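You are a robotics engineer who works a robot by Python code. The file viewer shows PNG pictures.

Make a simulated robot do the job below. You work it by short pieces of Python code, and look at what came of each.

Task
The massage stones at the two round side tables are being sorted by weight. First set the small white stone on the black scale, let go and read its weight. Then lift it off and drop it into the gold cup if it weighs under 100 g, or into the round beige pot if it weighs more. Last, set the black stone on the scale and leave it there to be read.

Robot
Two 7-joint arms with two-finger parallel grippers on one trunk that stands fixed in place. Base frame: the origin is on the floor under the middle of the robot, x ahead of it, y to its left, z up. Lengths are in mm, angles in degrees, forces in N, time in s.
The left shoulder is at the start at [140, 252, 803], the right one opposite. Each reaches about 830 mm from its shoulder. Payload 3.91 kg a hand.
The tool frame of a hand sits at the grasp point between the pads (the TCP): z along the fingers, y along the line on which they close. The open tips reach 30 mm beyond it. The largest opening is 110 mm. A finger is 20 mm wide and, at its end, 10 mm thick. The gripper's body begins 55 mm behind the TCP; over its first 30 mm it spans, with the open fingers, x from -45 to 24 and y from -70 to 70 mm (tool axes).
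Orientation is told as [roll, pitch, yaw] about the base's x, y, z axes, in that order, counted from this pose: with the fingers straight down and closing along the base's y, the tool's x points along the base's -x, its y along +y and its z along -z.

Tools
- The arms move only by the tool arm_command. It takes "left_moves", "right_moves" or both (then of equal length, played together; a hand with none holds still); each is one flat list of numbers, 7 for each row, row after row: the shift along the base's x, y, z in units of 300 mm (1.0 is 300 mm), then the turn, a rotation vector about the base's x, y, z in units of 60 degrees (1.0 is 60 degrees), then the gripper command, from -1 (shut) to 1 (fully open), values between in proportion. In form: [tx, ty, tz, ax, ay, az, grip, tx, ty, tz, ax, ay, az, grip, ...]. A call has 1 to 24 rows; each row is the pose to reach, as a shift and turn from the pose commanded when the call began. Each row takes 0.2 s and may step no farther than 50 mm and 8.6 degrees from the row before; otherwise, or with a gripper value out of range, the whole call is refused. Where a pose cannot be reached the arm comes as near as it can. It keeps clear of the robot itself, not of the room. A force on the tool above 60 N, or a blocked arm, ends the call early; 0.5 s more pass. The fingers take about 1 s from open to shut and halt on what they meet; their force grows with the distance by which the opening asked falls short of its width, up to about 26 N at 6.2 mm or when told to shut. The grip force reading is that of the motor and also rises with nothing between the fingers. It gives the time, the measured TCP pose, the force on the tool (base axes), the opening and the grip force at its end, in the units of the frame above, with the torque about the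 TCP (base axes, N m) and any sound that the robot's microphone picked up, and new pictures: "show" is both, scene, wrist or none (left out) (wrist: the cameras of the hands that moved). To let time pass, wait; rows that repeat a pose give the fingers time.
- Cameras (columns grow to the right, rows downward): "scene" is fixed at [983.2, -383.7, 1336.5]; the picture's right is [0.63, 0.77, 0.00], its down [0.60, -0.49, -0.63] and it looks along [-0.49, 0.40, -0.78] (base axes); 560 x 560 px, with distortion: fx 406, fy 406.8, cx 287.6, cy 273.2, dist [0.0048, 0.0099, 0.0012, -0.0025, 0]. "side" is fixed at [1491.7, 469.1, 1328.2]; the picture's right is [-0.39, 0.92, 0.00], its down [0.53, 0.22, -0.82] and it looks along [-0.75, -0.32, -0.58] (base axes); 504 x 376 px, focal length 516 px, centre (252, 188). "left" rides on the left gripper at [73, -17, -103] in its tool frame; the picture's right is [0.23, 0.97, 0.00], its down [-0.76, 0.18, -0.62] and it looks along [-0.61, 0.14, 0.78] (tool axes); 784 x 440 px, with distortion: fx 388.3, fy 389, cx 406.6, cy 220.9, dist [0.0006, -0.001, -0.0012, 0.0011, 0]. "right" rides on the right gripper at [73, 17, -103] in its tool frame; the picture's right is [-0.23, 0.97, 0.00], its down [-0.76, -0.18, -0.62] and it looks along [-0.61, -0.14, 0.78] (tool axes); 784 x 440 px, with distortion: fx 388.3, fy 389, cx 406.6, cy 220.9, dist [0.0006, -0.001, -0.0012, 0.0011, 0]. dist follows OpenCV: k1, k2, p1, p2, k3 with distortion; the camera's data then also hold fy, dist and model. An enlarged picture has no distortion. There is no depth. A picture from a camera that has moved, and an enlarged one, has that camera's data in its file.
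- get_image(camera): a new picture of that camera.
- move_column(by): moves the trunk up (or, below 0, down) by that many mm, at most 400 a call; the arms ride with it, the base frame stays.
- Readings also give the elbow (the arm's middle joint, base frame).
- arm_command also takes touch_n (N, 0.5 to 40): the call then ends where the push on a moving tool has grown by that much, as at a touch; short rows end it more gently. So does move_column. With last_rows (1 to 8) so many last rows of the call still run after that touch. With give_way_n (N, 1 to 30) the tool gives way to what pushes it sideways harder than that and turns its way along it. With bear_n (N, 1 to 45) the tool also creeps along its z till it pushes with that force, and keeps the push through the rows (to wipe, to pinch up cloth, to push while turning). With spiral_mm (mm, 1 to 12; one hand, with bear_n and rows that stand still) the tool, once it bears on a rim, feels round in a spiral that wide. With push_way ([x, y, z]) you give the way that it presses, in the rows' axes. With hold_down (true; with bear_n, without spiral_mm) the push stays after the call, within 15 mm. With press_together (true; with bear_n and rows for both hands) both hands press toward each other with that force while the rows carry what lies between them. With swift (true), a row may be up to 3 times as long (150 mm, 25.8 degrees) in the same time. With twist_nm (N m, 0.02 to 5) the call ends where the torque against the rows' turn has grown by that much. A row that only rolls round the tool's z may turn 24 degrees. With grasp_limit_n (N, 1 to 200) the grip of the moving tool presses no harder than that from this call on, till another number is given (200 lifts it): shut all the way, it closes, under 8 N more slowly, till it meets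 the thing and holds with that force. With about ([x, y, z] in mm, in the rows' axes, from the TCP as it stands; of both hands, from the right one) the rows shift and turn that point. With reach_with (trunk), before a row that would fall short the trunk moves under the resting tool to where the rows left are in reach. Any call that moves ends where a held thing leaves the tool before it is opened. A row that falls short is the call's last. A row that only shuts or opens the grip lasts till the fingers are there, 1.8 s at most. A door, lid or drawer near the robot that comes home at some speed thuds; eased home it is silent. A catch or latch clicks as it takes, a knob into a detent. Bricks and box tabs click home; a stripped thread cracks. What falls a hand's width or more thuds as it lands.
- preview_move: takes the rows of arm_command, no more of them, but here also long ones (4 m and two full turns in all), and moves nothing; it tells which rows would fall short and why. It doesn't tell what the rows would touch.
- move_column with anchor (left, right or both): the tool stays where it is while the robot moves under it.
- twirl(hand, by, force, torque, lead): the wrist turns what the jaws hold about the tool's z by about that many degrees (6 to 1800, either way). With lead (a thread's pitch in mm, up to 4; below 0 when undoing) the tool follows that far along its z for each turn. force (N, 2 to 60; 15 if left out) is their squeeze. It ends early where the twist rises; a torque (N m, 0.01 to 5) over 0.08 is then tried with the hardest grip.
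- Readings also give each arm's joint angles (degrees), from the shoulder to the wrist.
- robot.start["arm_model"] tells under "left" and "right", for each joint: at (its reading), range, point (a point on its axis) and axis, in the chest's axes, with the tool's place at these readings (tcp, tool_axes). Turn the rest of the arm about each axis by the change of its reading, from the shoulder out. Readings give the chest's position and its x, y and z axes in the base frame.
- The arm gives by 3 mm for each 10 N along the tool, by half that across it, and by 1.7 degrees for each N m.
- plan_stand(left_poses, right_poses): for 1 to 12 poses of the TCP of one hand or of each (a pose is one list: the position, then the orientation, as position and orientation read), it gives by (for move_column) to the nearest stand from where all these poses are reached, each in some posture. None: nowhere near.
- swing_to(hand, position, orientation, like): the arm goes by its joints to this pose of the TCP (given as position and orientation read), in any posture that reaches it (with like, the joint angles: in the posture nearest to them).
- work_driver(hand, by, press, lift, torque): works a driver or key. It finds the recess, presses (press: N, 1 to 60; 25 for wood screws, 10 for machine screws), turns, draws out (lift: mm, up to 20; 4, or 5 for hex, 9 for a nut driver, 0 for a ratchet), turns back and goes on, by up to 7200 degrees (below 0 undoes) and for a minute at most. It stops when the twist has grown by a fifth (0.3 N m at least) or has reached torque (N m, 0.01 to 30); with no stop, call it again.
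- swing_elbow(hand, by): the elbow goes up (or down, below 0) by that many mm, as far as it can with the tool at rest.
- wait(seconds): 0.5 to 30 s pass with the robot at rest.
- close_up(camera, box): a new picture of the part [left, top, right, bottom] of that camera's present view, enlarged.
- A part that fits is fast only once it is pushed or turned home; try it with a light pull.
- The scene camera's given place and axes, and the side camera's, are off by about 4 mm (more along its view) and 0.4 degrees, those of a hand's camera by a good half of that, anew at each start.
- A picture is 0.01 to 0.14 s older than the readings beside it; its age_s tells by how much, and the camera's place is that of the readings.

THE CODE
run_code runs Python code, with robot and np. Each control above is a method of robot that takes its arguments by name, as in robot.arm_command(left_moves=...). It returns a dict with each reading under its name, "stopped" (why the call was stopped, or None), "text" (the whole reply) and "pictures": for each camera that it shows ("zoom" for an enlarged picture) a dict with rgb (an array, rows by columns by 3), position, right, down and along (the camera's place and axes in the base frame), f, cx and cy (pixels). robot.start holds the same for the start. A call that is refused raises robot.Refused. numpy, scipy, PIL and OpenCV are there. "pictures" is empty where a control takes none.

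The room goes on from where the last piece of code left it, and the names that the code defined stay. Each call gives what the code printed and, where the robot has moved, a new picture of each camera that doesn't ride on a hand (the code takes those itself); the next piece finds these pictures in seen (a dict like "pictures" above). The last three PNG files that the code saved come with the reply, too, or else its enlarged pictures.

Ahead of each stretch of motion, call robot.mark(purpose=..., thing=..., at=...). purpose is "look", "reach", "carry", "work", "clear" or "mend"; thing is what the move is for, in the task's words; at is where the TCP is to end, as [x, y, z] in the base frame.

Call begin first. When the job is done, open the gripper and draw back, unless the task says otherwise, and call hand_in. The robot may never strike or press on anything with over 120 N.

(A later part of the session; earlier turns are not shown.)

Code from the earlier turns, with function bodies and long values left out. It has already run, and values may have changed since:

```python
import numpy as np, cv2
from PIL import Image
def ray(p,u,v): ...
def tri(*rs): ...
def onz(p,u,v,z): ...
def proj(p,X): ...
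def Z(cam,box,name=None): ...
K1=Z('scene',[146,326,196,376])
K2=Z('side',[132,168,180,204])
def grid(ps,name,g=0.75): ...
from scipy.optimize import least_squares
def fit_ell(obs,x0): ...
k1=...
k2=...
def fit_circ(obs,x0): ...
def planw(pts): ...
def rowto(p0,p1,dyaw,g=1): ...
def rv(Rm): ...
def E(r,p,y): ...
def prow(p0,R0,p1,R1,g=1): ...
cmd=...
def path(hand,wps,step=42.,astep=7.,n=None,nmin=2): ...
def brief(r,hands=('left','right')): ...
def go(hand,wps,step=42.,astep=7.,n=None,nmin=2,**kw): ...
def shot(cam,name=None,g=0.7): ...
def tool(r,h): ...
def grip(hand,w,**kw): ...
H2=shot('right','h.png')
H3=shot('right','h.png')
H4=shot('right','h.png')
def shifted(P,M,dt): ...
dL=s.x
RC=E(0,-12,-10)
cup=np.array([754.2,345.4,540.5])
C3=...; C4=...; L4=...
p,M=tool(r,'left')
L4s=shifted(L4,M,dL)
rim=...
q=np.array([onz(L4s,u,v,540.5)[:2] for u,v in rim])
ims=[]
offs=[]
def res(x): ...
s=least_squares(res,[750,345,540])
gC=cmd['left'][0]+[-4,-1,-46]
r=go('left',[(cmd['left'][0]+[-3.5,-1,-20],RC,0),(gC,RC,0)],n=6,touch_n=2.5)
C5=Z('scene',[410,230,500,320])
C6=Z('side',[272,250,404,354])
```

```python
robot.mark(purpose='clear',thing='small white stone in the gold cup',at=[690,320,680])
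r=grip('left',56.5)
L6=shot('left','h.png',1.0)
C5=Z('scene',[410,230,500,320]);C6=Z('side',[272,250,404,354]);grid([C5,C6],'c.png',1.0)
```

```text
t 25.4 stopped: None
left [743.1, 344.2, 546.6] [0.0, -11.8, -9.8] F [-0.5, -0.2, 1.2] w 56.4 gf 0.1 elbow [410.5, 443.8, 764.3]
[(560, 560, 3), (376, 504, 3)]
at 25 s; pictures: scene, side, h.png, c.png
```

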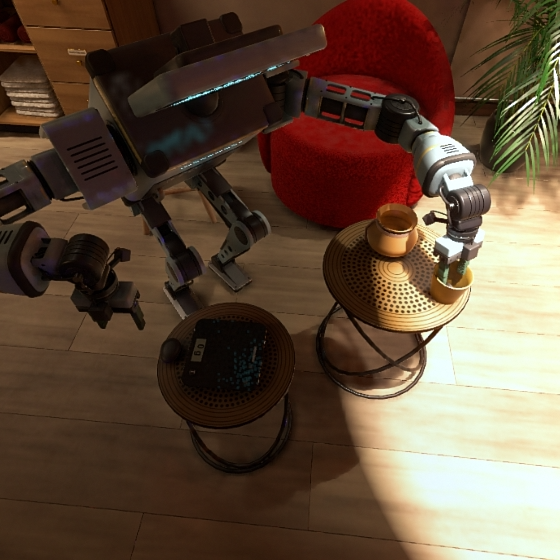

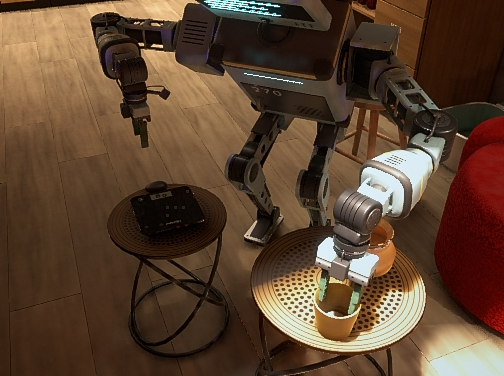

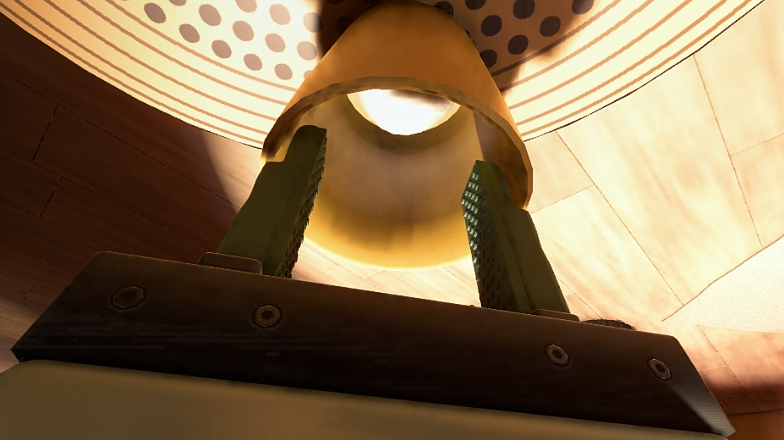

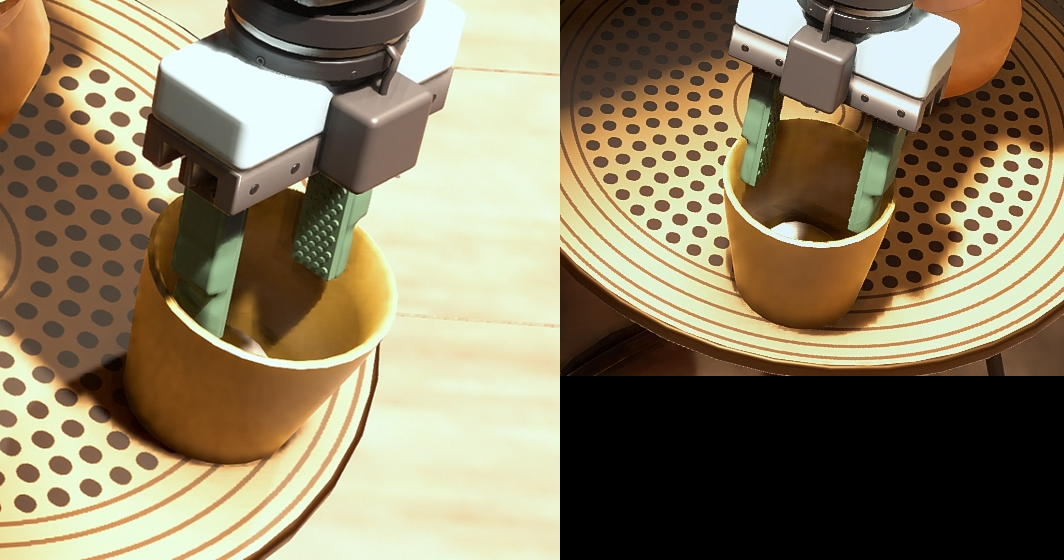

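```python
p0=cmd['left'][0]
wps=[(p0+[0,0,45],RC,56.5),(p0+[-18,-10,105],RC,80),([670,290,715],RC,110)]
print(robot.preview_move(left_moves=path('left',wps,step=34).ravel().tolist())['text'])
robot.mark(purpose='clear',thing='gold cup',at=[670,290,715])
r=go('left',wps,step=34)
h3=[(1,115),(6,90),(20,78),(40,76),(70,82),(100,98),(125,122),(141,155),(146,185),(140,205),(120,215),(95,211),(65,197),(35,172),(12,143)]
xk,e=fit_ell([(K1,k1),(K2,k2),(H3,h3)],[420,-300,428,35,25,13,-41]);print(xk,e)
RK=E(0,0,-42)
wps=[([405,-326,555],RK,68),([420,-301,500],RK,65)]
print(robot.preview_move(right_moves=path('right',wps+[([420,-301,450],RK,65)]).ravel().tolist())['text'])
robot.mark(purpose='reach',thing='black stone',at=[420,-301,451])
r=go('right',wps,step=28)
H6=shot('right','h.png',0.6);S5=Z('scene',[130,295,250,415],'s1.png')
```

```text
every row is in reach
7 rows
t 27.3 stopped: None
left [668.6, 289.5, 713.0] [0.0, -11.9, -9.7] F [-0.4, 0.3, 0.3] w 109.9 gf 0.0 elbow [387.0, 478.0, 836.3]
[ 420.  -300.6  426.9   34.9   25.5   14.4  -43.3] 0.6409146384266574
every row is in reach
5 rows
t 28.9 stopped: None
right [419.0, -301.3, 497.7] [-0.3, -0.2, -41.8] F [-0.6, 0.2, -1.1] w 64.8 gf 0.0 elbow [294.5, -550.4, 825.4]
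at 29 s; pictures: scene, side, h.png, s1.png
```

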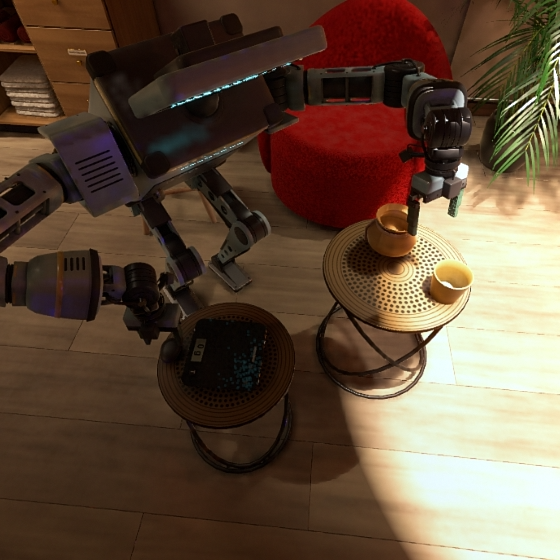

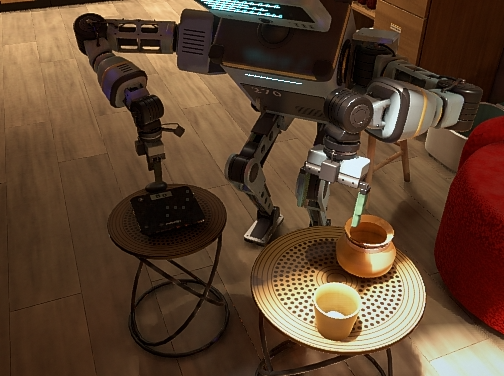

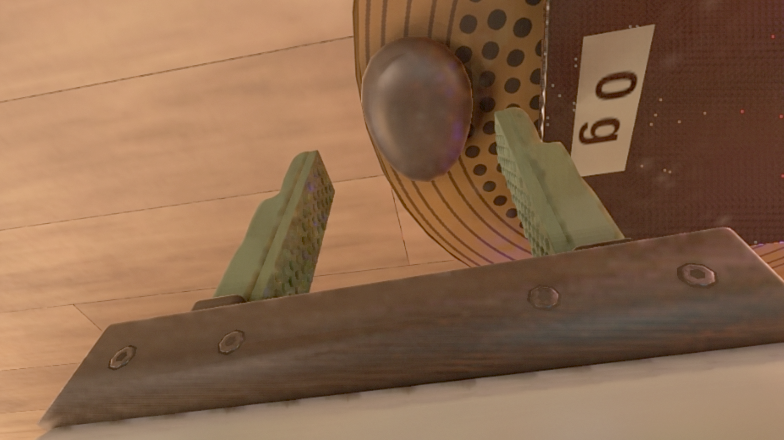

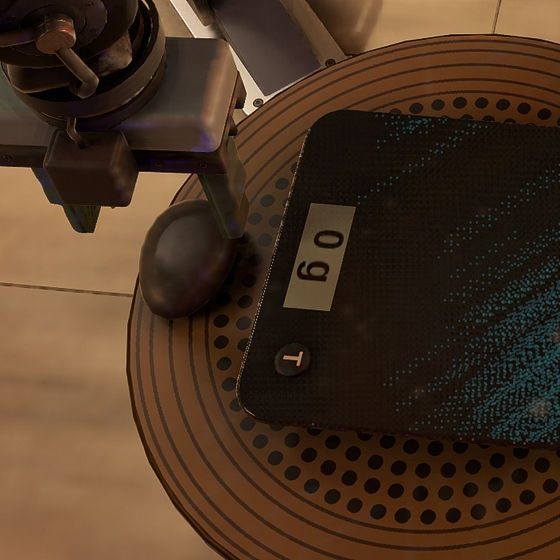

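```python
p,M=tool(r,'right')
h6=[(361,98),(365,72),(378,52),(398,40),(418,37),(440,43),(458,57),(469,80),(472,105),(469,132),(459,158),(442,176),(420,182),(398,175),(378,152),(366,125)]
for z in (427,430):
    q=np.array([onz(H6,u,v,z) for u,v in h6]);qt=(q-p)@M
    print(qt.min(0),qt.max(0),qt[qt[:,1].argmin()],qt[qt[:,1].argmax()])
print([ (onz(H6,u,v,449)-p)@M for u,v in [(545,5),(543,70),(541,135)]])
for y in (-32.4,32.4):
    for x in (-10,10): print(x,y,proj(H6,p+M@[x,y,30]))
print(fit_ell([(K1,k1),(K2,k2),(H3,h3),(H6,h6)],[420,-300,428,35,25,13,-41]))
print(fit_ell([(H3,h3),(H6,h6)],[420,-300,428,35,25,13,-41]))
print('disp',onz(H6,583,37,448),onz(H6,654,24,448),onz(H6,626,173,448))
print(r['text'])
```

```text
[-39.4 -20.3  70.5] [31.9 30.8 70.9] [ -1.7 -20.3  70.8] [ 8.6 30.8 70.5]
[-37.5 -19.7  67.5] [32.6 30.6 67.9] [ -0.4 -19.7  67.8] [ 9.7 30.6 67.5]
[array([36.4, 58.1, 48.3]), array([14. , 57.2, 48.4]), array([-13.6,  56.1,  48.5])]
-10 -32.4 [[336.1 191.4]]
10 -32.4 [[318.7 149.5]]
-10 32.4 [[492.  160.5]]
10 32.4 [[486.9 113.1]]
(array([ 422.1, -299.3,  429.3,   34.9,   25.7,   13.3,  -44.6]), np.float64(1.0996958568409445))
(array([ 422.4, -297.6,  431. ,   34.7,   25.2,   13.9,  -47. ]), np.float64(0.7878985238734885))
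disp [ 450.2 -233.1  448. ] [ 467.6 -215.6  448. ] [ 513.3 -259.8  448. ]
time_s: 28.9
left_position: [668.6, 289.4, 713.1]
left_orientation: [0.0, -11.9, -9.7]
left_ft_force: [-0.8, -0.2, -0.5]
left_torque: [0.0, 0.01, 0.01]
left_grip_width: 109.9
left_gripper_force: 0.0
left_joint angles: [145.1, 47.1, -84.9, 88.1, -90.6, 91.4, -148.5]
left_elbow: [387.0, 478.0, 836.3]
right_position: [419.0, -301.3, 497.7]
right_orientation: [-0.3, -0.2, -41.8]
right_ft_force: [-0.6, 0.2, -1.1]
right_torque: [0.0, 0.01, 0.01]
right_grip_width: 64.8
right_gripper_force: 0.0
right_joint angles: [-24.6, 114.2, 44.6, 135.1, 74.8, -65.3, 111.4]
right_elbow: [294.5, -550.4, 825.4]
right joints allow a turn about the tool's z of: [60.0, -290.0]
trunk travel left (down, up): [-69.0, 446.0]
chest position: [129.9, -0.1, 809.5]
chest axes: [[0.6885, 0.0, -0.7252], [0.0, 1.0, 0.0], [0.7252, 0.0, 0.6885]]
at 29 s; pictures: none, as the robot has not moved
```

```python
H7=Z('right',[330,0,690,202]);Image.fromarray((255*(H7['rgb']/255.)**0.6).astype(np.uint8)).save('h.png')
print(H7['position'],H6['position'],H7['age_s'],H6['age_s'])
DISP=np.array([[446.3,-235.6,447.5],[463.2,-218.6,447.6],[507.0,-261,447.9]])
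def fitshift(P,X,U):
    def f(dt):
        Q=dict(P);Q['position']=np.array(P['position'])+dt;return (proj(Q,X)-U).ravel()
    s=least_squares(f,[0,0,0]);return s.x,s.fun
print(fitshift(H6,DISP,np.array([[583,37],[654,24],[626,173]])))
print(fitshift(H3,np.array([DISP[0],DISP[1],[489.8,-278,447.9]]),np.array([[163,93],[227,86],[226,222]])))
print(fitshift(H4,np.array([DISP[0],DISP[1],[489.8,-278,447.9]]),np.array([[153,99],[219,93],[221,231]])))
S6=Z('scene',[125,300,215,390]);S7=Z('side',[110,140,210,215])
ims=[]
for P in (S6,S7):
    im=(255*(P['rgb']/255.)**0.55).astype(np.uint8)
    for y in (-42.4,-32.4,32.4,42.4):
        for x in (-10,10):
            u=proj(P,p+M@[x,y,30])[0];cv2.circle(im,(int(round(u[0])),int(round(u[1]))),2,(255,0,0),-1)
    ims.append({'rgb':im})
grid(ims,'c.png',1.0)
```

```text
[ 376.5 -239.7  602. ] [ 376.5 -239.7  602. ] 0.04 0.04
(array([-1.2, -2.1, -5.9]), array([-0.5,  0.1,  0.2,  0.1,  0.3, -0.2]))
(array([-0.4, -1.6, -0.9]), array([-0.2,  0.2, -2. ,  0. ,  2.9, -0.2]))
(array([-0.6, -1. , -1.1]), array([-0. ,  0.7, -1.5, -0.6,  2. , -0.1]))
[(560, 560, 3), (376, 504, 3)]
at 29 s; pictures: h.png, c.png
```

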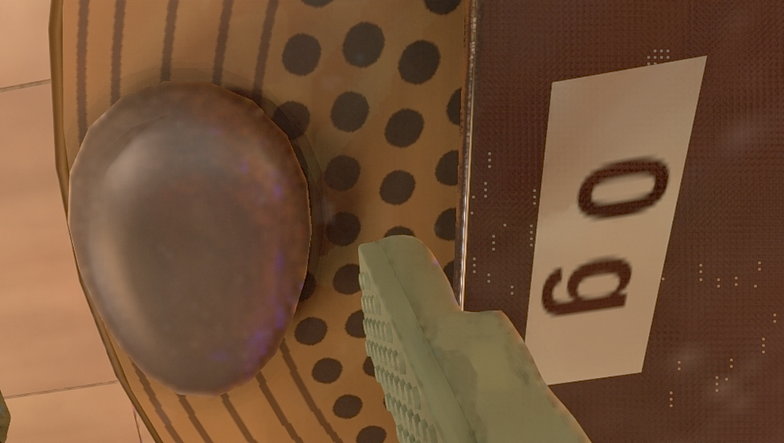

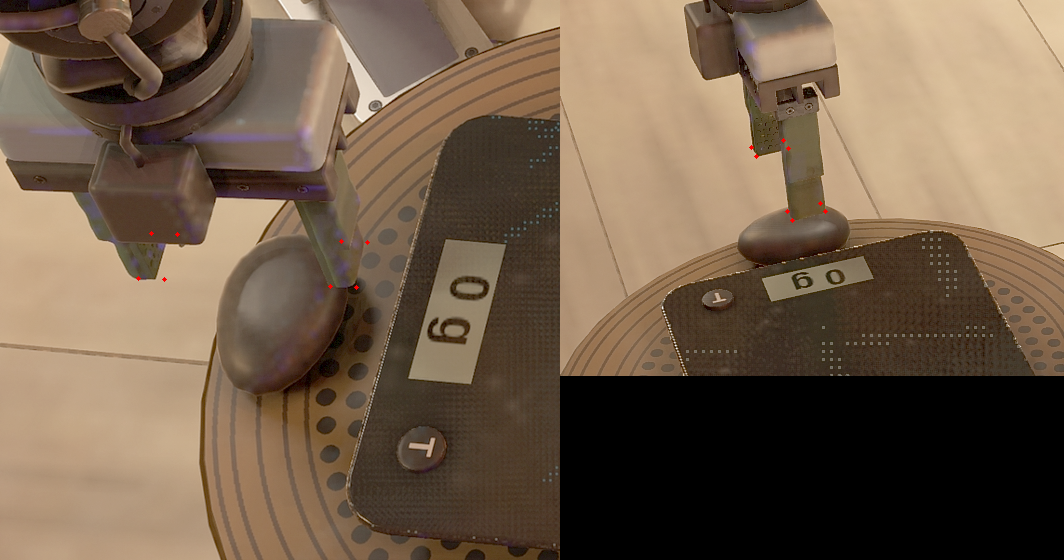

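```python
RK=E(0,0,-45)
robot.mark(purpose='reach',thing='black stone',at=[420,-298,453])
r=go('right',[([420.4,-297.6,480],RK,61.5),([420.4,-297.6,452.5],RK,61.5)],n=6,touch_n=2.5)
H8=shot('right','h.png',0.6);S5=Z('scene',[130,295,250,415],'s1.png')
```

```text
6 rows
t 31.3 stopped: None
right [419.1, -295.8, 452.2] [-0.3, -0.1, -44.9] F [0.4, 0.3, -1.7] w 62.5 gf 0.0 elbow [318.7, -532.6, 806.8]
at 31 s; pictures: scene, side, h.png, s1.png
```

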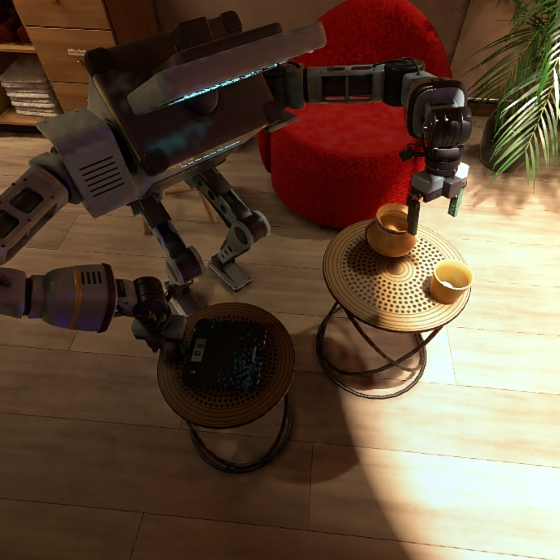

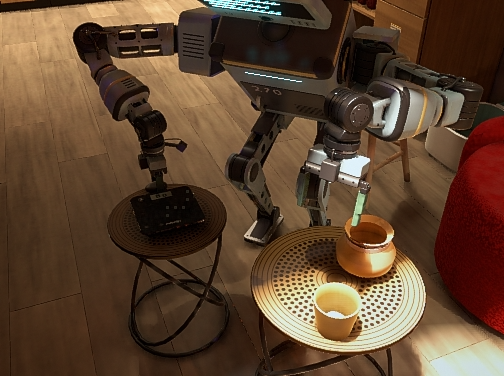

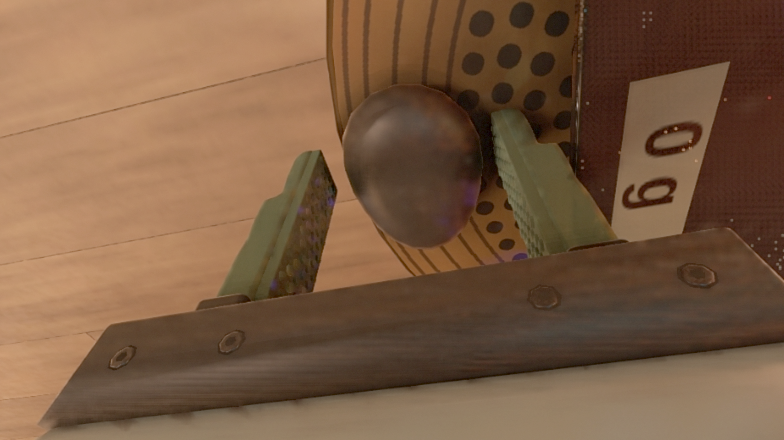

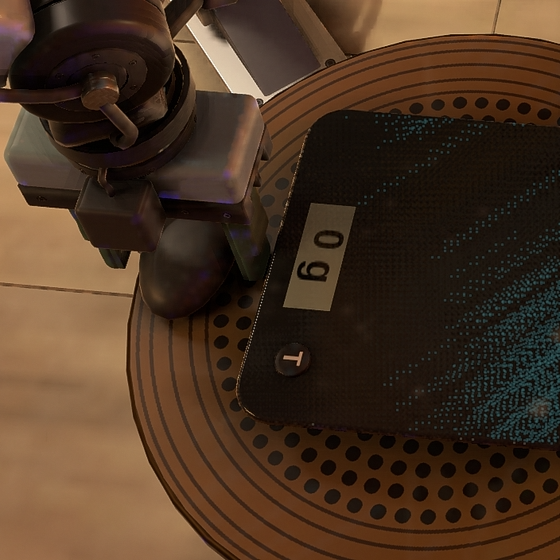

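```python
r=grip('right',0)
H9=shot('right','h.png',0.6)
```

```text
t 32.3 stopped: None
right [419.0, -296.0, 451.7] [0.0, -0.2, -45.0] F [-0.9, -0.3, 0.4] w 47.8 gf 26.2 elbow [315.4, -537.7, 806.6]
at 32 s; pictures: scene, side, h.png
```

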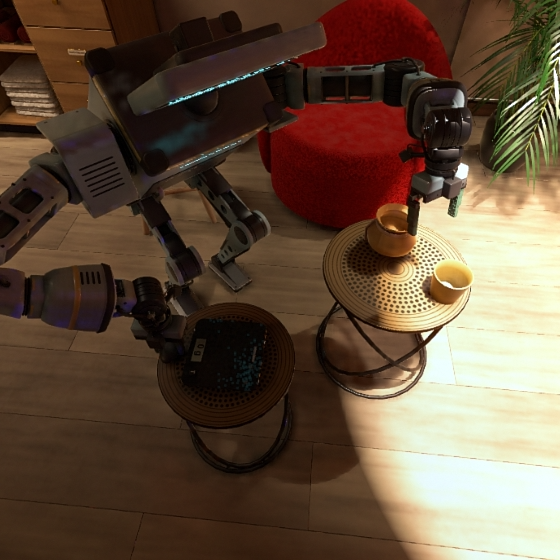

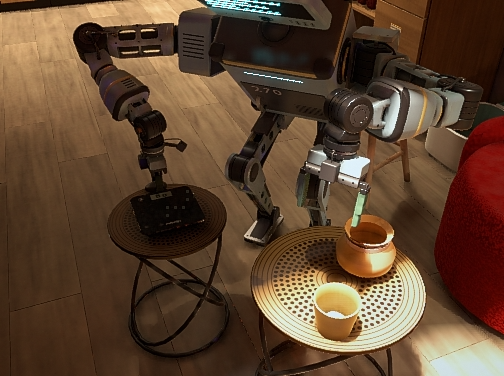

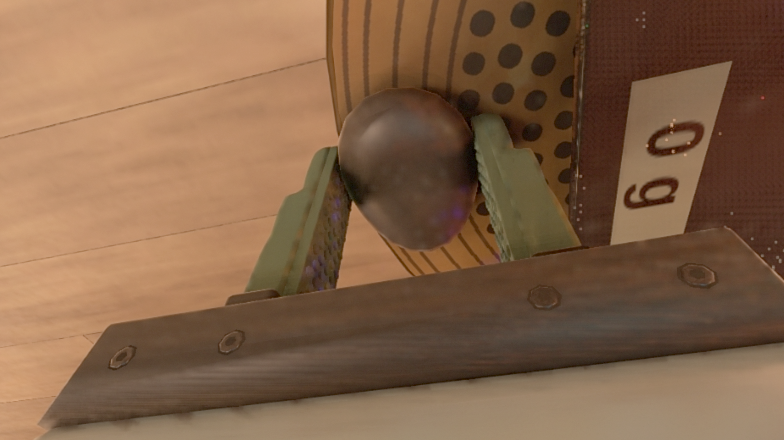

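```python
robot.mark(purpose='carry',thing='black stone onto the black scale',at=[528,-195,483])
wps=[([420,-298,497],RK,0),([465,-256,520],RK,0),([523,-200,508],RK,0),([528,-195,491],RK,0)]
print(robot.preview_move(right_moves=path('right',wps,step=28).ravel().tolist())['text'])
r=go('right',wps,step=28)
if not r['stopped'] and 45<r['right_grip_width']<51:
    r=go('right',[([528,-195,477],RK,0)],n=7,touch_n=1.5)
H10=shot('right','h.png',0.6)
```

```text
every row is in reach
11 rows
t 34.7 stopped: stopped in row 10 (right hand): the held thing left the tool; the commanded pose is now the measured one
right [509.5, -211.2, 512.0] [-0.2, -0.2, -45.0] F [-0.4, 0.2, 0.0] w 0.0 gf 19.0 elbow [399.6, -464.0, 843.8]
at 35 s; pictures: scene, side, h.png
```

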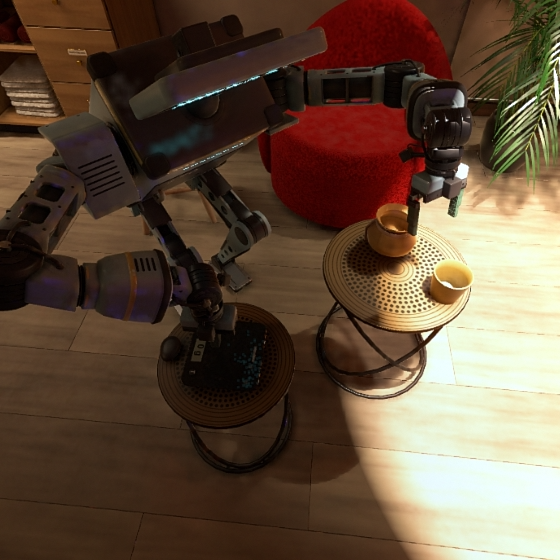

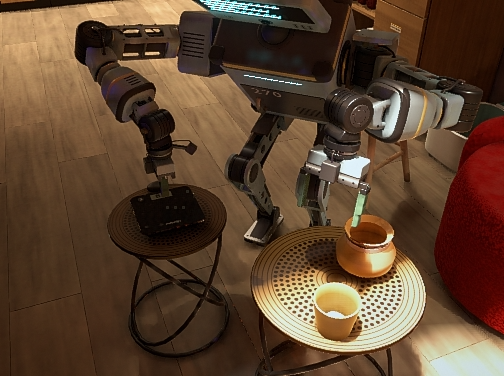

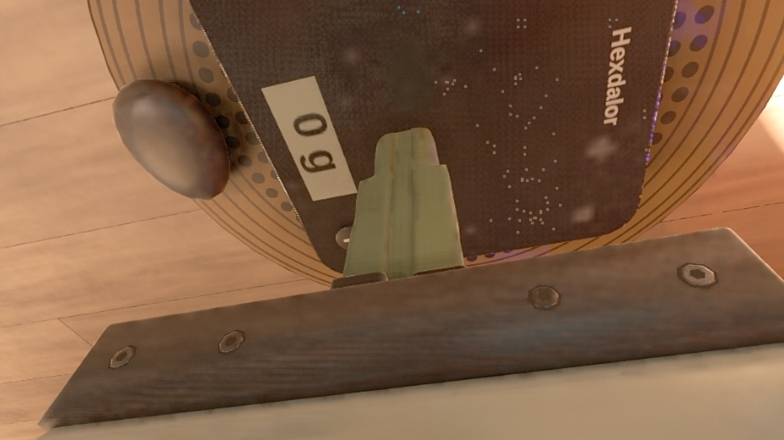

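```python
print(r['text'])
K3=Z('scene',[146,326,196,376]);K4=Z('side',[132,168,180,204]);grid([K3,K4],'k.png',0.55)
H11=Z('right',[70,50,390,230]);Image.fromarray((255*(H11['rgb']/255.)**0.6).astype(np.uint8)).save('h.png')
a=cv2.resize(H8['rgb'][60:280,280:580],None,fx=2.6,fy=2.6,interpolation=cv2.INTER_CUBIC);b=cv2.resize(H9['rgb'][60:280,280:580],None,fx=2.6,fy=2.6,interpolation=cv2.INTER_CUBIC)
grid([{'rgb':a},{'rgb':b}],'c.png',0.5)
print(fitshift(H9,DISP,np.array([[633,82],[731,61],[682,243]]))) 
print(fitshift(H10,np.array([DISP[0],DISP[1],[489.8,-278,447.9],DISP[2]]),np.array([[262,88],[314,76],[313,200],[357,192]])))
```

```text
time_s: 34.7
left_position: [670.7, 290.7, 713.4]
left_orientation: [-0.2, -11.9, -9.6]
left_ft_force: [-0.3, 0.0, 0.8]
left_torque: [-0.02, -0.01, 0.01]
left_grip_width: 109.9
left_gripper_force: 0.0
left_joint angles: [145.4, 47.1, -84.8, 88.2, -90.5, 91.7, -148.4]
left_elbow: [388.7, 473.9, 834.6]
right_position: [509.5, -211.2, 512.0]
right_orientation: [-0.2, -0.2, -45.0]
right_ft_force: [-0.4, 0.2, 0.0]
right_torque: [0.03, 0.01, -0.01]
right_grip_width: 0.0
right_gripper_force: 19.0
right_joint angles: [-28.5, 136.6, 54.7, 118.5, 87.7, -63.2, 117.2]
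right_elbow: [399.6, -464.0, 843.8]
right joints allow a turn about the tool's z of: [50.0, -290.0]
trunk travel left (down, up): [-65.0, 450.0]
chest position: [130.3, 1.1, 807.4]
chest axes: [[0.6872, -0.0002, -0.7265], [-0.0001, 1.0, -0.0003], [0.7265, 0.0003, 0.6872]]
stopped in row 10 (right hand): the held thing left the tool; the commanded pose is now the measured one
[(560, 560, 3), (376, 504, 3)]
[(572, 780, 3), (572, 780, 3)]
(array([-0.1, -1.6, -7. ]), array([-3.4,  1.4,  0.9,  0.1,  3.2, -2. ]))
(array([-1.6, -0.1,  0.5]), array([-0.6,  0.7, -1.2,  0. ,  1.3, -0.3,  0.9, -0.5]))
at 35 s; pictures: k.png, h.png, c.png
```

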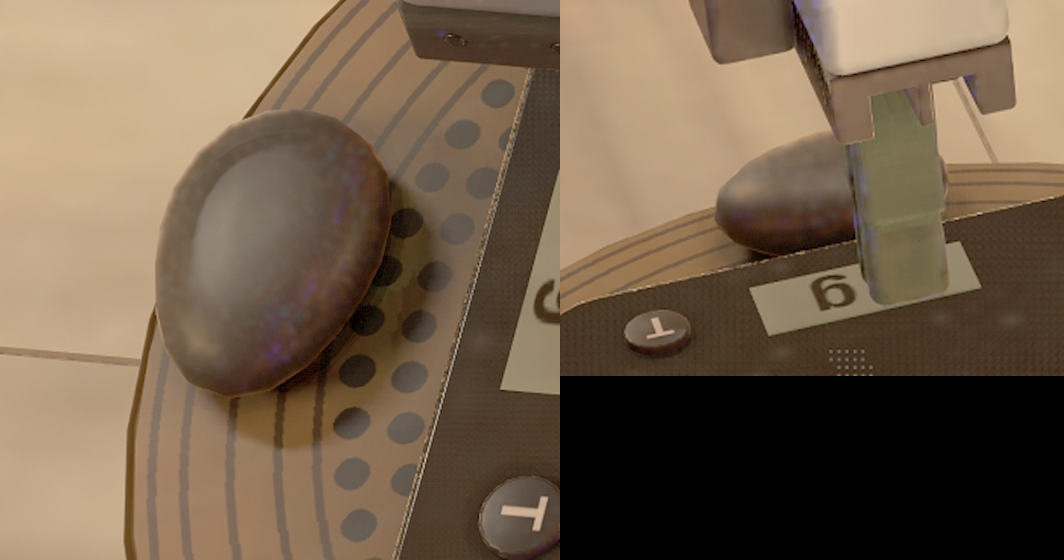

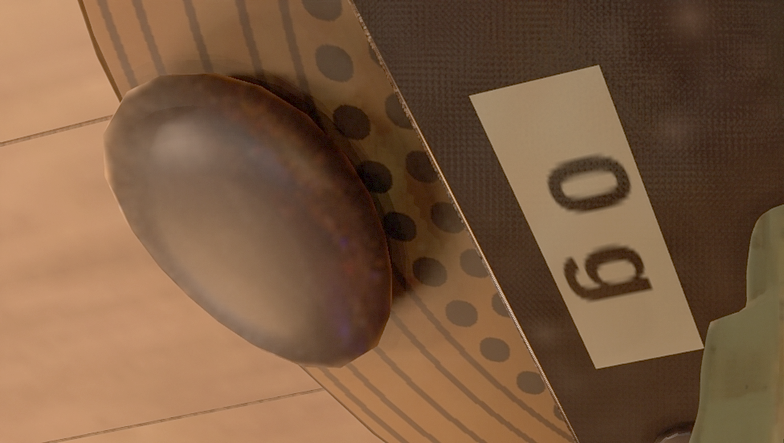

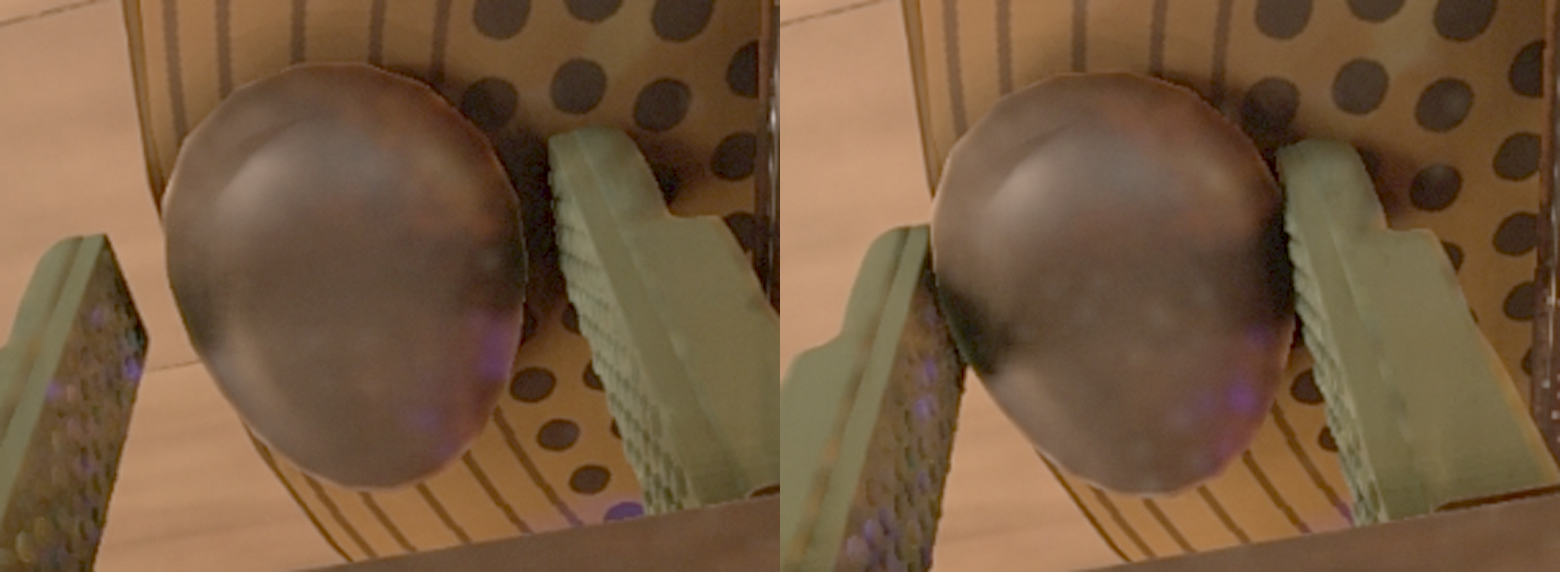

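```python
def blob(P,u,v,rad=13):
    g=P['rgb'].astype(float)[...,0];u0=max(0,u-rad-4);v0=max(0,v-rad-4)
    w=g[v0:v+rad+5,u0:u+rad+5];th=(np.percentile(w,10)+np.percentile(w,85))/2
    n,lab,st,ce=cv2.connectedComponentsWithStats((w<th).astype(np.uint8))
    k=lab[v-v0,u-u0];return ce[k]+[u0,v0],st[k,4]
def spacing(P,ptcp,uvs,rad=13):
    pts=np.array([onz(P,*blob(P,u,v,rad)[0],ptcp-30) for u,v in uvs]);print(np.round(np.linalg.norm(np.diff(pts,axis=0),axis=1),2).tolist(),np.round(np.linalg.norm(pts[:,:2]-[521,-202],axis=1),1).tolist());return pts
print('H2 outer');spacing(H2,449.9,[(186,63),(222,76),(259,90),(295,99),(331,104)][1:]);spacing(H2,449.9,[(471,91),(507,78),(543,61),(580,41)])
print('H2 second');spacing(H2,449.9,[(267,58),(305,68),(342,72),(378,72),(414,69),(452,61),(489,47)][1:])
print('H8 outer');spacing(H8,452.2,[(481,22),(473,62)])
print('H8 second');spacing(H8,452.2,[(521,14),(509,56),(504,93)])
print('H8 third');spacing(H8,452.2,[(557,22),(542,63),(533,100)])
print('H7 2nd at z417');spacing(H7,447,[(364,44),(349,111),(342,172),(343,228)],24)
print('K1 outer z417');spacing(K1,447,[(497,93),(462,133),(432,177)],20);spacing(K1,447,[(357,371),(351,423),(351,473),(359,524)],20)
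print('K1 2nd');spacing(K1,447,[(456,228),(433,276),(418,326),(408,376),(405,428)],20)
print('H7 disp',fitshift(H7,DISP,np.array([[553,82],[707,56],[641,372]])))
print('H11 disp',fitshift(H11,np.array([DISP[0],DISP[1],[489.8,-278,447.9],DISP[2]]),np.array([[470,96],[598,65],[596,368],[704,348]])))
k3=[(155,275),(162,215),(185,165),(220,130),(265,110),(305,111),(345,125),(378,158),(390,200),(387,250),(360,308),(320,355),(275,389),(230,397),(190,381),(165,342)]
h11=[(104,145),(110,118),(128,92),(162,75),(205,74),(250,84),(295,110),(335,150),(367,198),(387,250),(392,305),(378,345),(345,366),(315,364),(265,347),(210,311),(160,262),(122,205)]
k4=[(u-560,v) for u,v in [(715,208),(724,184),(760,156),(805,138),(730,240),(760,253)]]
print(fit_ell([(K3,k3),(K4,k4),(H11,h11)],[420,-300,428,35,25,13,-41]))
q=np.array([onz(K3,u,v,427)[:2] for u,v in k3]);print(planw(q))
```

```text
H2 outer
[12.54, 12.29, 12.93] [118.8, 119.1, 119.2, 119.8]
[13.16, 12.67, 12.24] [122.2, 120.6, 120.7, 121.1]
H2 second
[12.53, 13.25, 11.28, 13.35, 12.33] [107.5, 107.8, 109.5, 110.1, 108.5, 108.6]
H8 outer
[12.16] [115.1, 114.9]
H8 second
[12.29, 13.98] [103.7, 103.6, 102.8]
H8 third
[12.31, 13.88] [92.1, 91.9, 91.7]
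H7 2nd at z417
[12.61, 13.76, 10.85] [103.0, 103.0, 104.9, 105.4]
K1 outer z417
[12.57, 12.25] [119.0, 119.0, 119.0]
[13.52, 12.28, 12.63] [120.8, 119.8, 120.0, 120.1]
K1 2nd
[13.47, 11.42, 11.56, 13.86] [107.5, 109.6, 109.4, 109.3, 108.0]
H7 disp (array([-3. , -2.5, -2.6]), array([-1. ,  0.5, -2.7, -0.7,  4.6,  0.2]))
H11 disp (array([-1.6, -0.3, -0. ]), array([-0.9,  0.4, -2.8,  0.6,  2.8, -0.5,  1.7, -0.7]))
(array([ 416. , -297.9,  427.4,   35.2,   25.5,   12. ,  -41.9]), np.float64(0.7157237610311198))
[(0, np.float64(65.1), np.float64(-22.2)), (10, np.float64(61.3), np.float64(-21.5)), (20, np.float64(57.5), np.float64(-7.6)), (30, np.float64(55.3), np.float64(-17.4)), (40, np.float64(52.6), np.float64(1.0)), (50, np.float64(52.0), np.float64(-8.2)), (60, np.float64(51.5), np.float64(10.6)), (70, np.float64(52.9), np.float64(18.7)), (80, np.float64(56.6), np.float64(20.8)), (90, np.float64(59.7), np.float64(22.6)), (100, np.float64(63.4), np.float64(24.2)), (110, np.float64(66.6), np.float64(12.8)), (120, np.float64(68.0), np.float64(11.2)), (130, np.float64(70.7), np.float64(9.5)), (140, np.float64(71.5), np.float64(6.2)), (150, np.float64(71.4), np.float64(-6.3)), (160, np.float64(70.6), np.float64(-9.0)), (170, np.float64(68.0), np.float64(-10.5))]
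at 35 s; pictures: none, as the robot has not moved
```

```python
cmd['right'][2]=0
RK=E(0,0,-44)
robot.mark(purpose='mend',thing='black stone',at=[415,-292,450])
wps=[([455,-260,514],RK,52),([414.7,-292,492],RK,63)]
r=go('right',wps,step=22)
H12=shot('right','h.png',0.6);H13=Z('right',[290,20,560,210]);Image.fromarray((255*(H13['rgb']/255.)**0.6).astype(np.uint8)).save('c.png')
```

```text
7 rows
t 36.5 stopped: None
right [413.8, -292.8, 491.8] [0.2, -0.1, -43.9] F [0.4, 0.1, 0.4] w 62.9 gf 0.1 elbow [302.4, -541.9, 820.3]
at 36 s; pictures: scene, side, h.png, c.png
```

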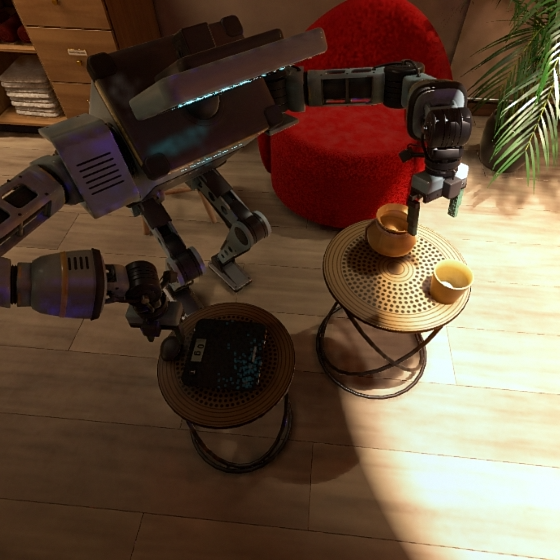

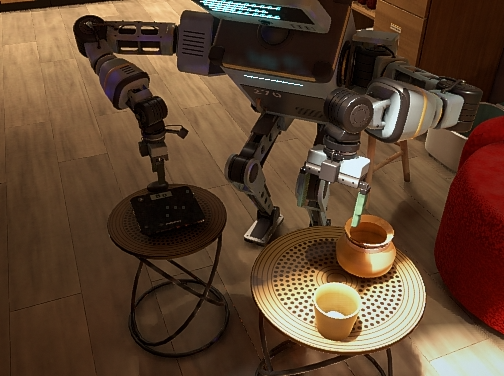

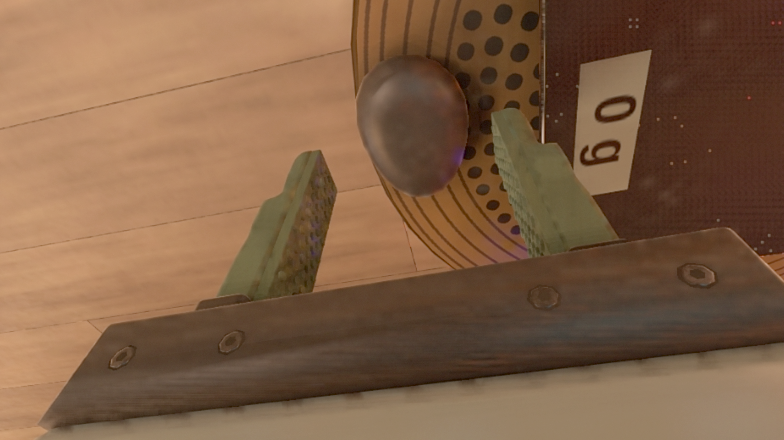

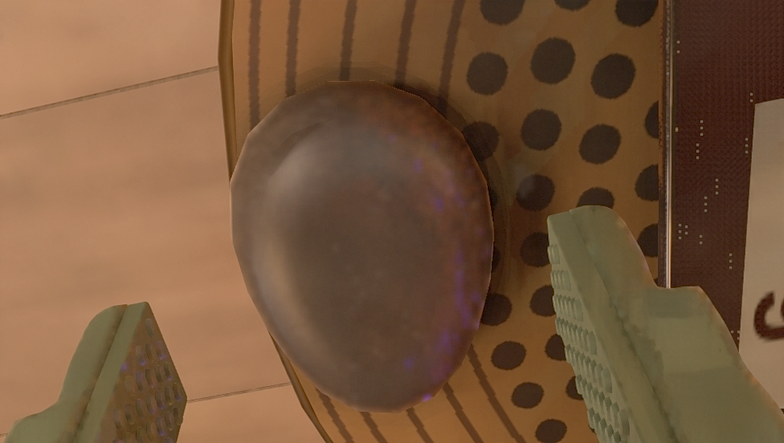

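```python
p,M=tool(r,'right')
h13=[(230,182),(249,135),(283,98),(328,82),(378,81),(422,98),(461,132),(485,178),(494,232),(490,283),(478,327),(460,364),(433,395),(402,411),(367,410),(328,398),(296,371),(269,331),(246,287),(232,238)]
q=np.array([onz(H13,u,v,430) for u,v in h13]);qt=(q-p)@M
print(np.round(qt,1).tolist())
from scipy.spatial import ConvexHull
xy=qt[:,:2];x,y=xy.T;x2,y2=np.roll(xy,-1,0).T;cr=x*y2-x2*y
print('centroid',((x+x2)*cr).sum()/(3*cr.sum()),((y+y2)*cr).sum()/(3*cr.sum()))
for a in range(-20,21,5):
    n=np.array([np.sin(np.radians(a)),np.cos(np.radians(a))]);t=np.array([n[1],-n[0]]);s=xy@n
    print(a,round(s.max()-s.min(),1),round(xy[s.argmax()]@t,1),round(xy[s.argmin()]@t,1))
print('scale edge',[(onz(H13,u,v,451)-p)@M for u,v in [(666,10),(664,280)]])
for y in (-31.45,31.45):
    for x in (-10,10): print(x,y,proj(H13,p+M@[x,y,30]))
```

```text
[[17.1, -21.5, 61.7], [24.6, -15.5, 61.7], [29.4, -7.8, 61.7], [30.2, 0.6, 61.7], [28.4, 9.1, 61.8], [23.8, 16.0, 61.8], [16.4, 21.8, 61.8], [7.0, 24.9, 61.9], [-4.0, 25.1, 61.9], [-14.6, 22.9, 61.9], [-24.0, 19.2, 61.9], [-32.1, 14.2, 61.9], [-38.6, 7.2, 61.9], [-41.2, -0.3, 61.9], [-39.2, -7.8, 61.8], [-34.1, -15.4, 61.8], [-25.8, -20.4, 61.8], [-15.0, -23.3, 61.7], [-4.2, -25.0, 61.7], [6.4, -24.5, 61.7]]
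centroid -4.238719927139923 -0.25859296710763213
-20 52.6 -5.9 8.7
-15 51.2 -8.2 -0.1
-10 50.7 0.4 2.1
-5 50.3 -1.8 4.2
0 50.1 -4.0 -4.2
5 50.6 4.8 -2.1
10 51.2 2.6 -10.7
15 52.2 0.3 -8.5
20 54.1 7.9 -17.2
scale edge [array([34.3, 52.6, 40.9]), array([-9.8, 51.6, 41. ])]
-10 -31.45 [[205.  405.9]]
10 -31.45 [[165.8 308.5]]
-10 31.45 [[559.7 335.9]]
10 31.45 [[548.6 226.5]]
at 36 s; pictures: none, as the robot has not moved
```

```python
r=go('right',[([416.3,-293.8,478],RK,63),([416.3,-293.8,445],RK,63)],n=9,touch_n=2.5)
H14=shot('right','h.png',0.6);K5=Z('scene',[140,320,200,380]);K6=Z('side',[126,160,186,205]);grid([K5,K6],'k.png',0.5)
```

```text
9 rows
t 39.2 stopped: stopped in row 9 (right hand): the force on the tool changed by as much as was asked; the commanded pose now lies on the row's line, as far along as the tool got
right [415.0, -295.1, 450.1] [0.2, -0.1, -43.9] F [0.0, 1.4, 1.1] w 62.9 gf 0.1 elbow [316.8, -536.4, 807.2]
[(560, 560, 3), (376, 504, 3)]
at 39 s; pictures: scene, side, h.png, k.png
```

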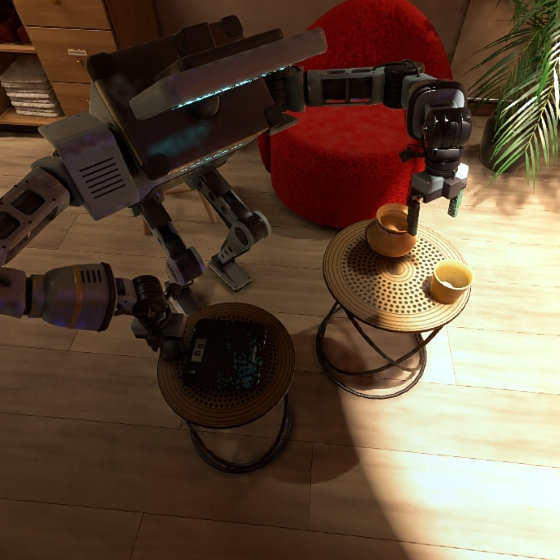

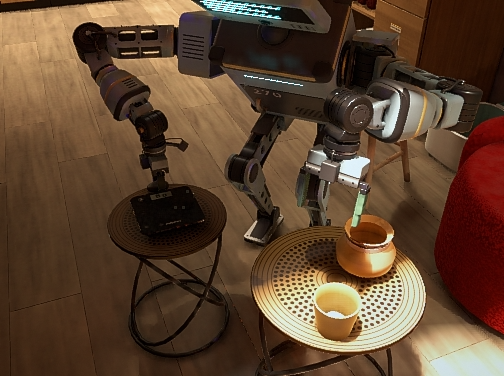

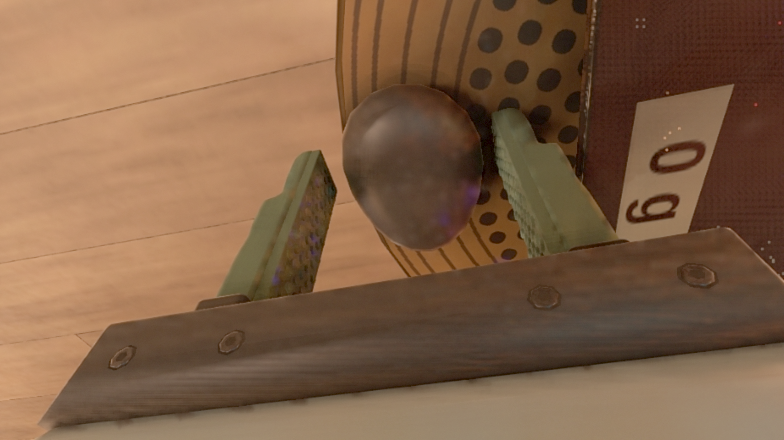

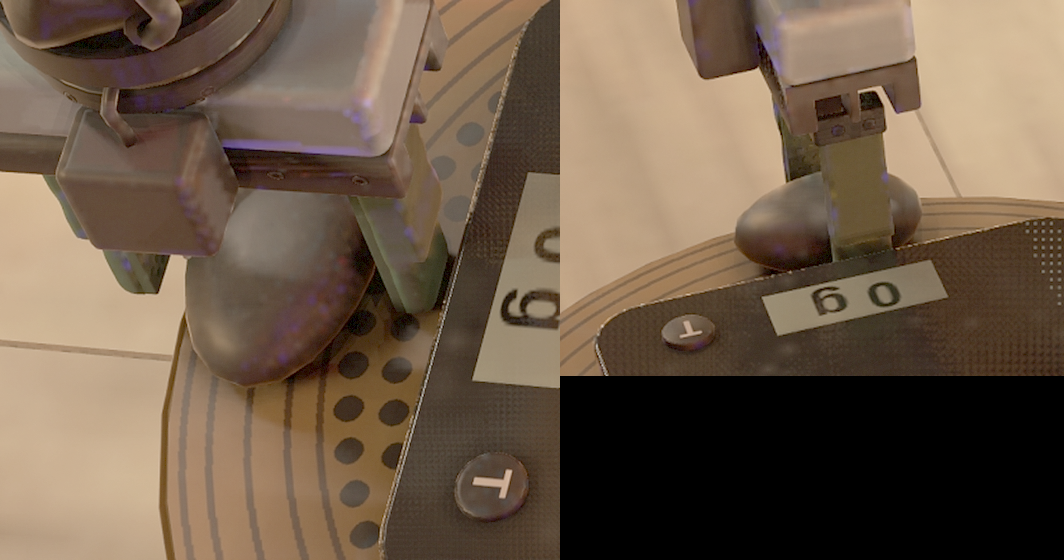

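```python
p1,M1=tool(r,'right')
print('edge from hover',[np.round((onz(H13,u,v,420)-p)@M,1).tolist() for u,v in [(221,0),(218,65),(230,180),(275,348),(298,395),(325,440)]])
H15=Z('right',[290,60,560,280]);Image.fromarray((255*(H15['rgb']/255.)**0.6).astype(np.uint8)).save('c.png')
print('edge now',[np.round((onz(H14,u,v,420)-p1)@M1,1).tolist() for u,v in [(337,2),(335,58),(342,130),(378,235),(408,276)]])
E1=Z('side',[200,190,240,220]);E2=Z('side',[100,215,140,245]);E3=Z('scene',[150,345,180,375])
grid([E1,E2,E3],'k.png',0.6)
E4=Z('right',[315,20,395,170]);Image.fromarray((255*(E4['rgb']/255.)**0.6).astype(np.uint8)).save('h.png')
```

```text
edge from hover [[45.1, -15.2, 71.7], [35.0, -19.1, 71.7], [14.0, -23.5, 71.7], [-24.9, -25.5, 71.8], [-38.2, -23.8, 71.8], [-52.3, -20.9, 71.8]]
edge now [[56.5, -9.2, 30.0], [41.4, -15.2, 30.0], [16.8, -21.3, 30.0], [-35.2, -22.3, 30.1], [-64.3, -15.2, 30.2]]
[(376, 504, 3), (376, 504, 3), (560, 560, 3)]
at 39 s; pictures: c.png, k.png, h.png
```

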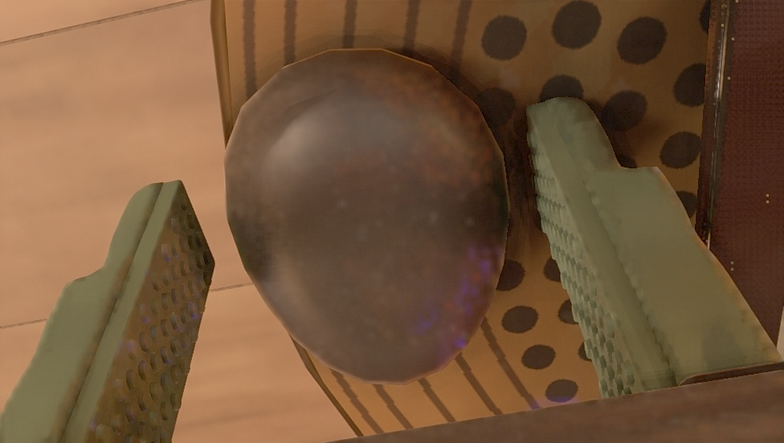

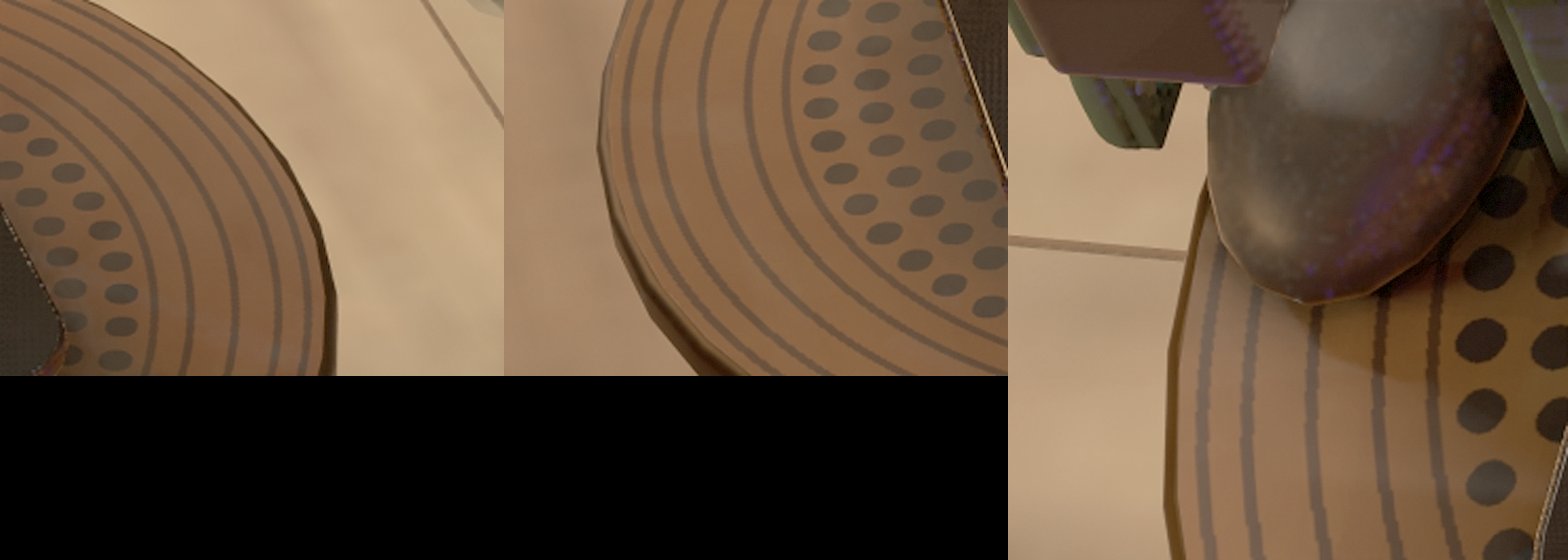

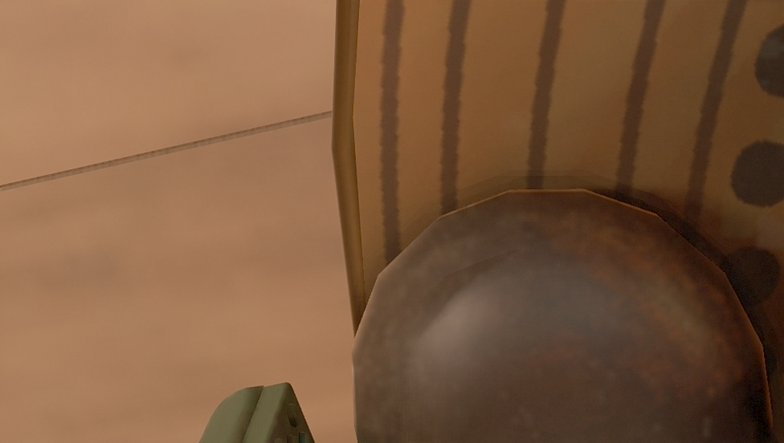

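```python
r=grip('right',0);print(r['text'])
H16=Z('right',[290,60,560,280]);Image.fromarray((255*(H16['rgb']/255.)**0.6).astype(np.uint8)).save('c.png')
E1=Z('side',[140,240,190,270]);E3=Z('scene',[150,335,190,375])
grid([E1,E3],'k.png',0.5)
```

```text
t 40.1 stopped: None
right [415.2, -294.8, 450.3] [-0.1, -0.1, -43.9] F [-0.2, 0.1, 0.6] w 48.0 gf 26.0 elbow [319.4, -533.6, 804.4]
time_s: 40.1
left_position: [670.5, 290.4, 713.7]
left_orientation: [-0.1, -11.9, -9.6]
left_ft_force: [0.2, 0.3, 0.1]
left_mean force: [-0.17, -0.07, -0.28]
left_torque: [0.0, 0.03, 0.0]
left_grip_width: 109.9
left_gripper_force: 0.0
left_joint angles: [145.5, 47.1, -84.7, 88.2, -90.4, 91.8, -148.4]
left_elbow: [390.2, 476.1, 831.3]
right_position: [415.2, -294.8, 450.3]
right_orientation: [-0.1, -0.1, -43.9]
right_ft_force: [-0.2, 0.1, 0.6]
right_mean force: [0.1, 0.06, -0.07]
right_torque: [0.04, -0.01, -0.01]
right_grip_width: 48.0
right_gripper_force: 26.0
right_joint angles: [-31.3, 118.4, 42.1, 132.4, 67.3, -59.4, 118.6]
right_elbow: [319.4, -533.6, 804.4]
right joints allow a turn about the tool's z of: [50.0, -310.0]
trunk travel left (down, up): [-64.0, 450.0]
chest position: [129.4, 1.0, 807.3]
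chest axes: [[0.6869, 0.0, -0.7268], [0.0, 1.0, 0.0], [0.7268, 0.0, 0.6869]]
[(376, 504, 3), (560, 560, 3)]
at 40 s; pictures: scene, side, c.png, k.png
```

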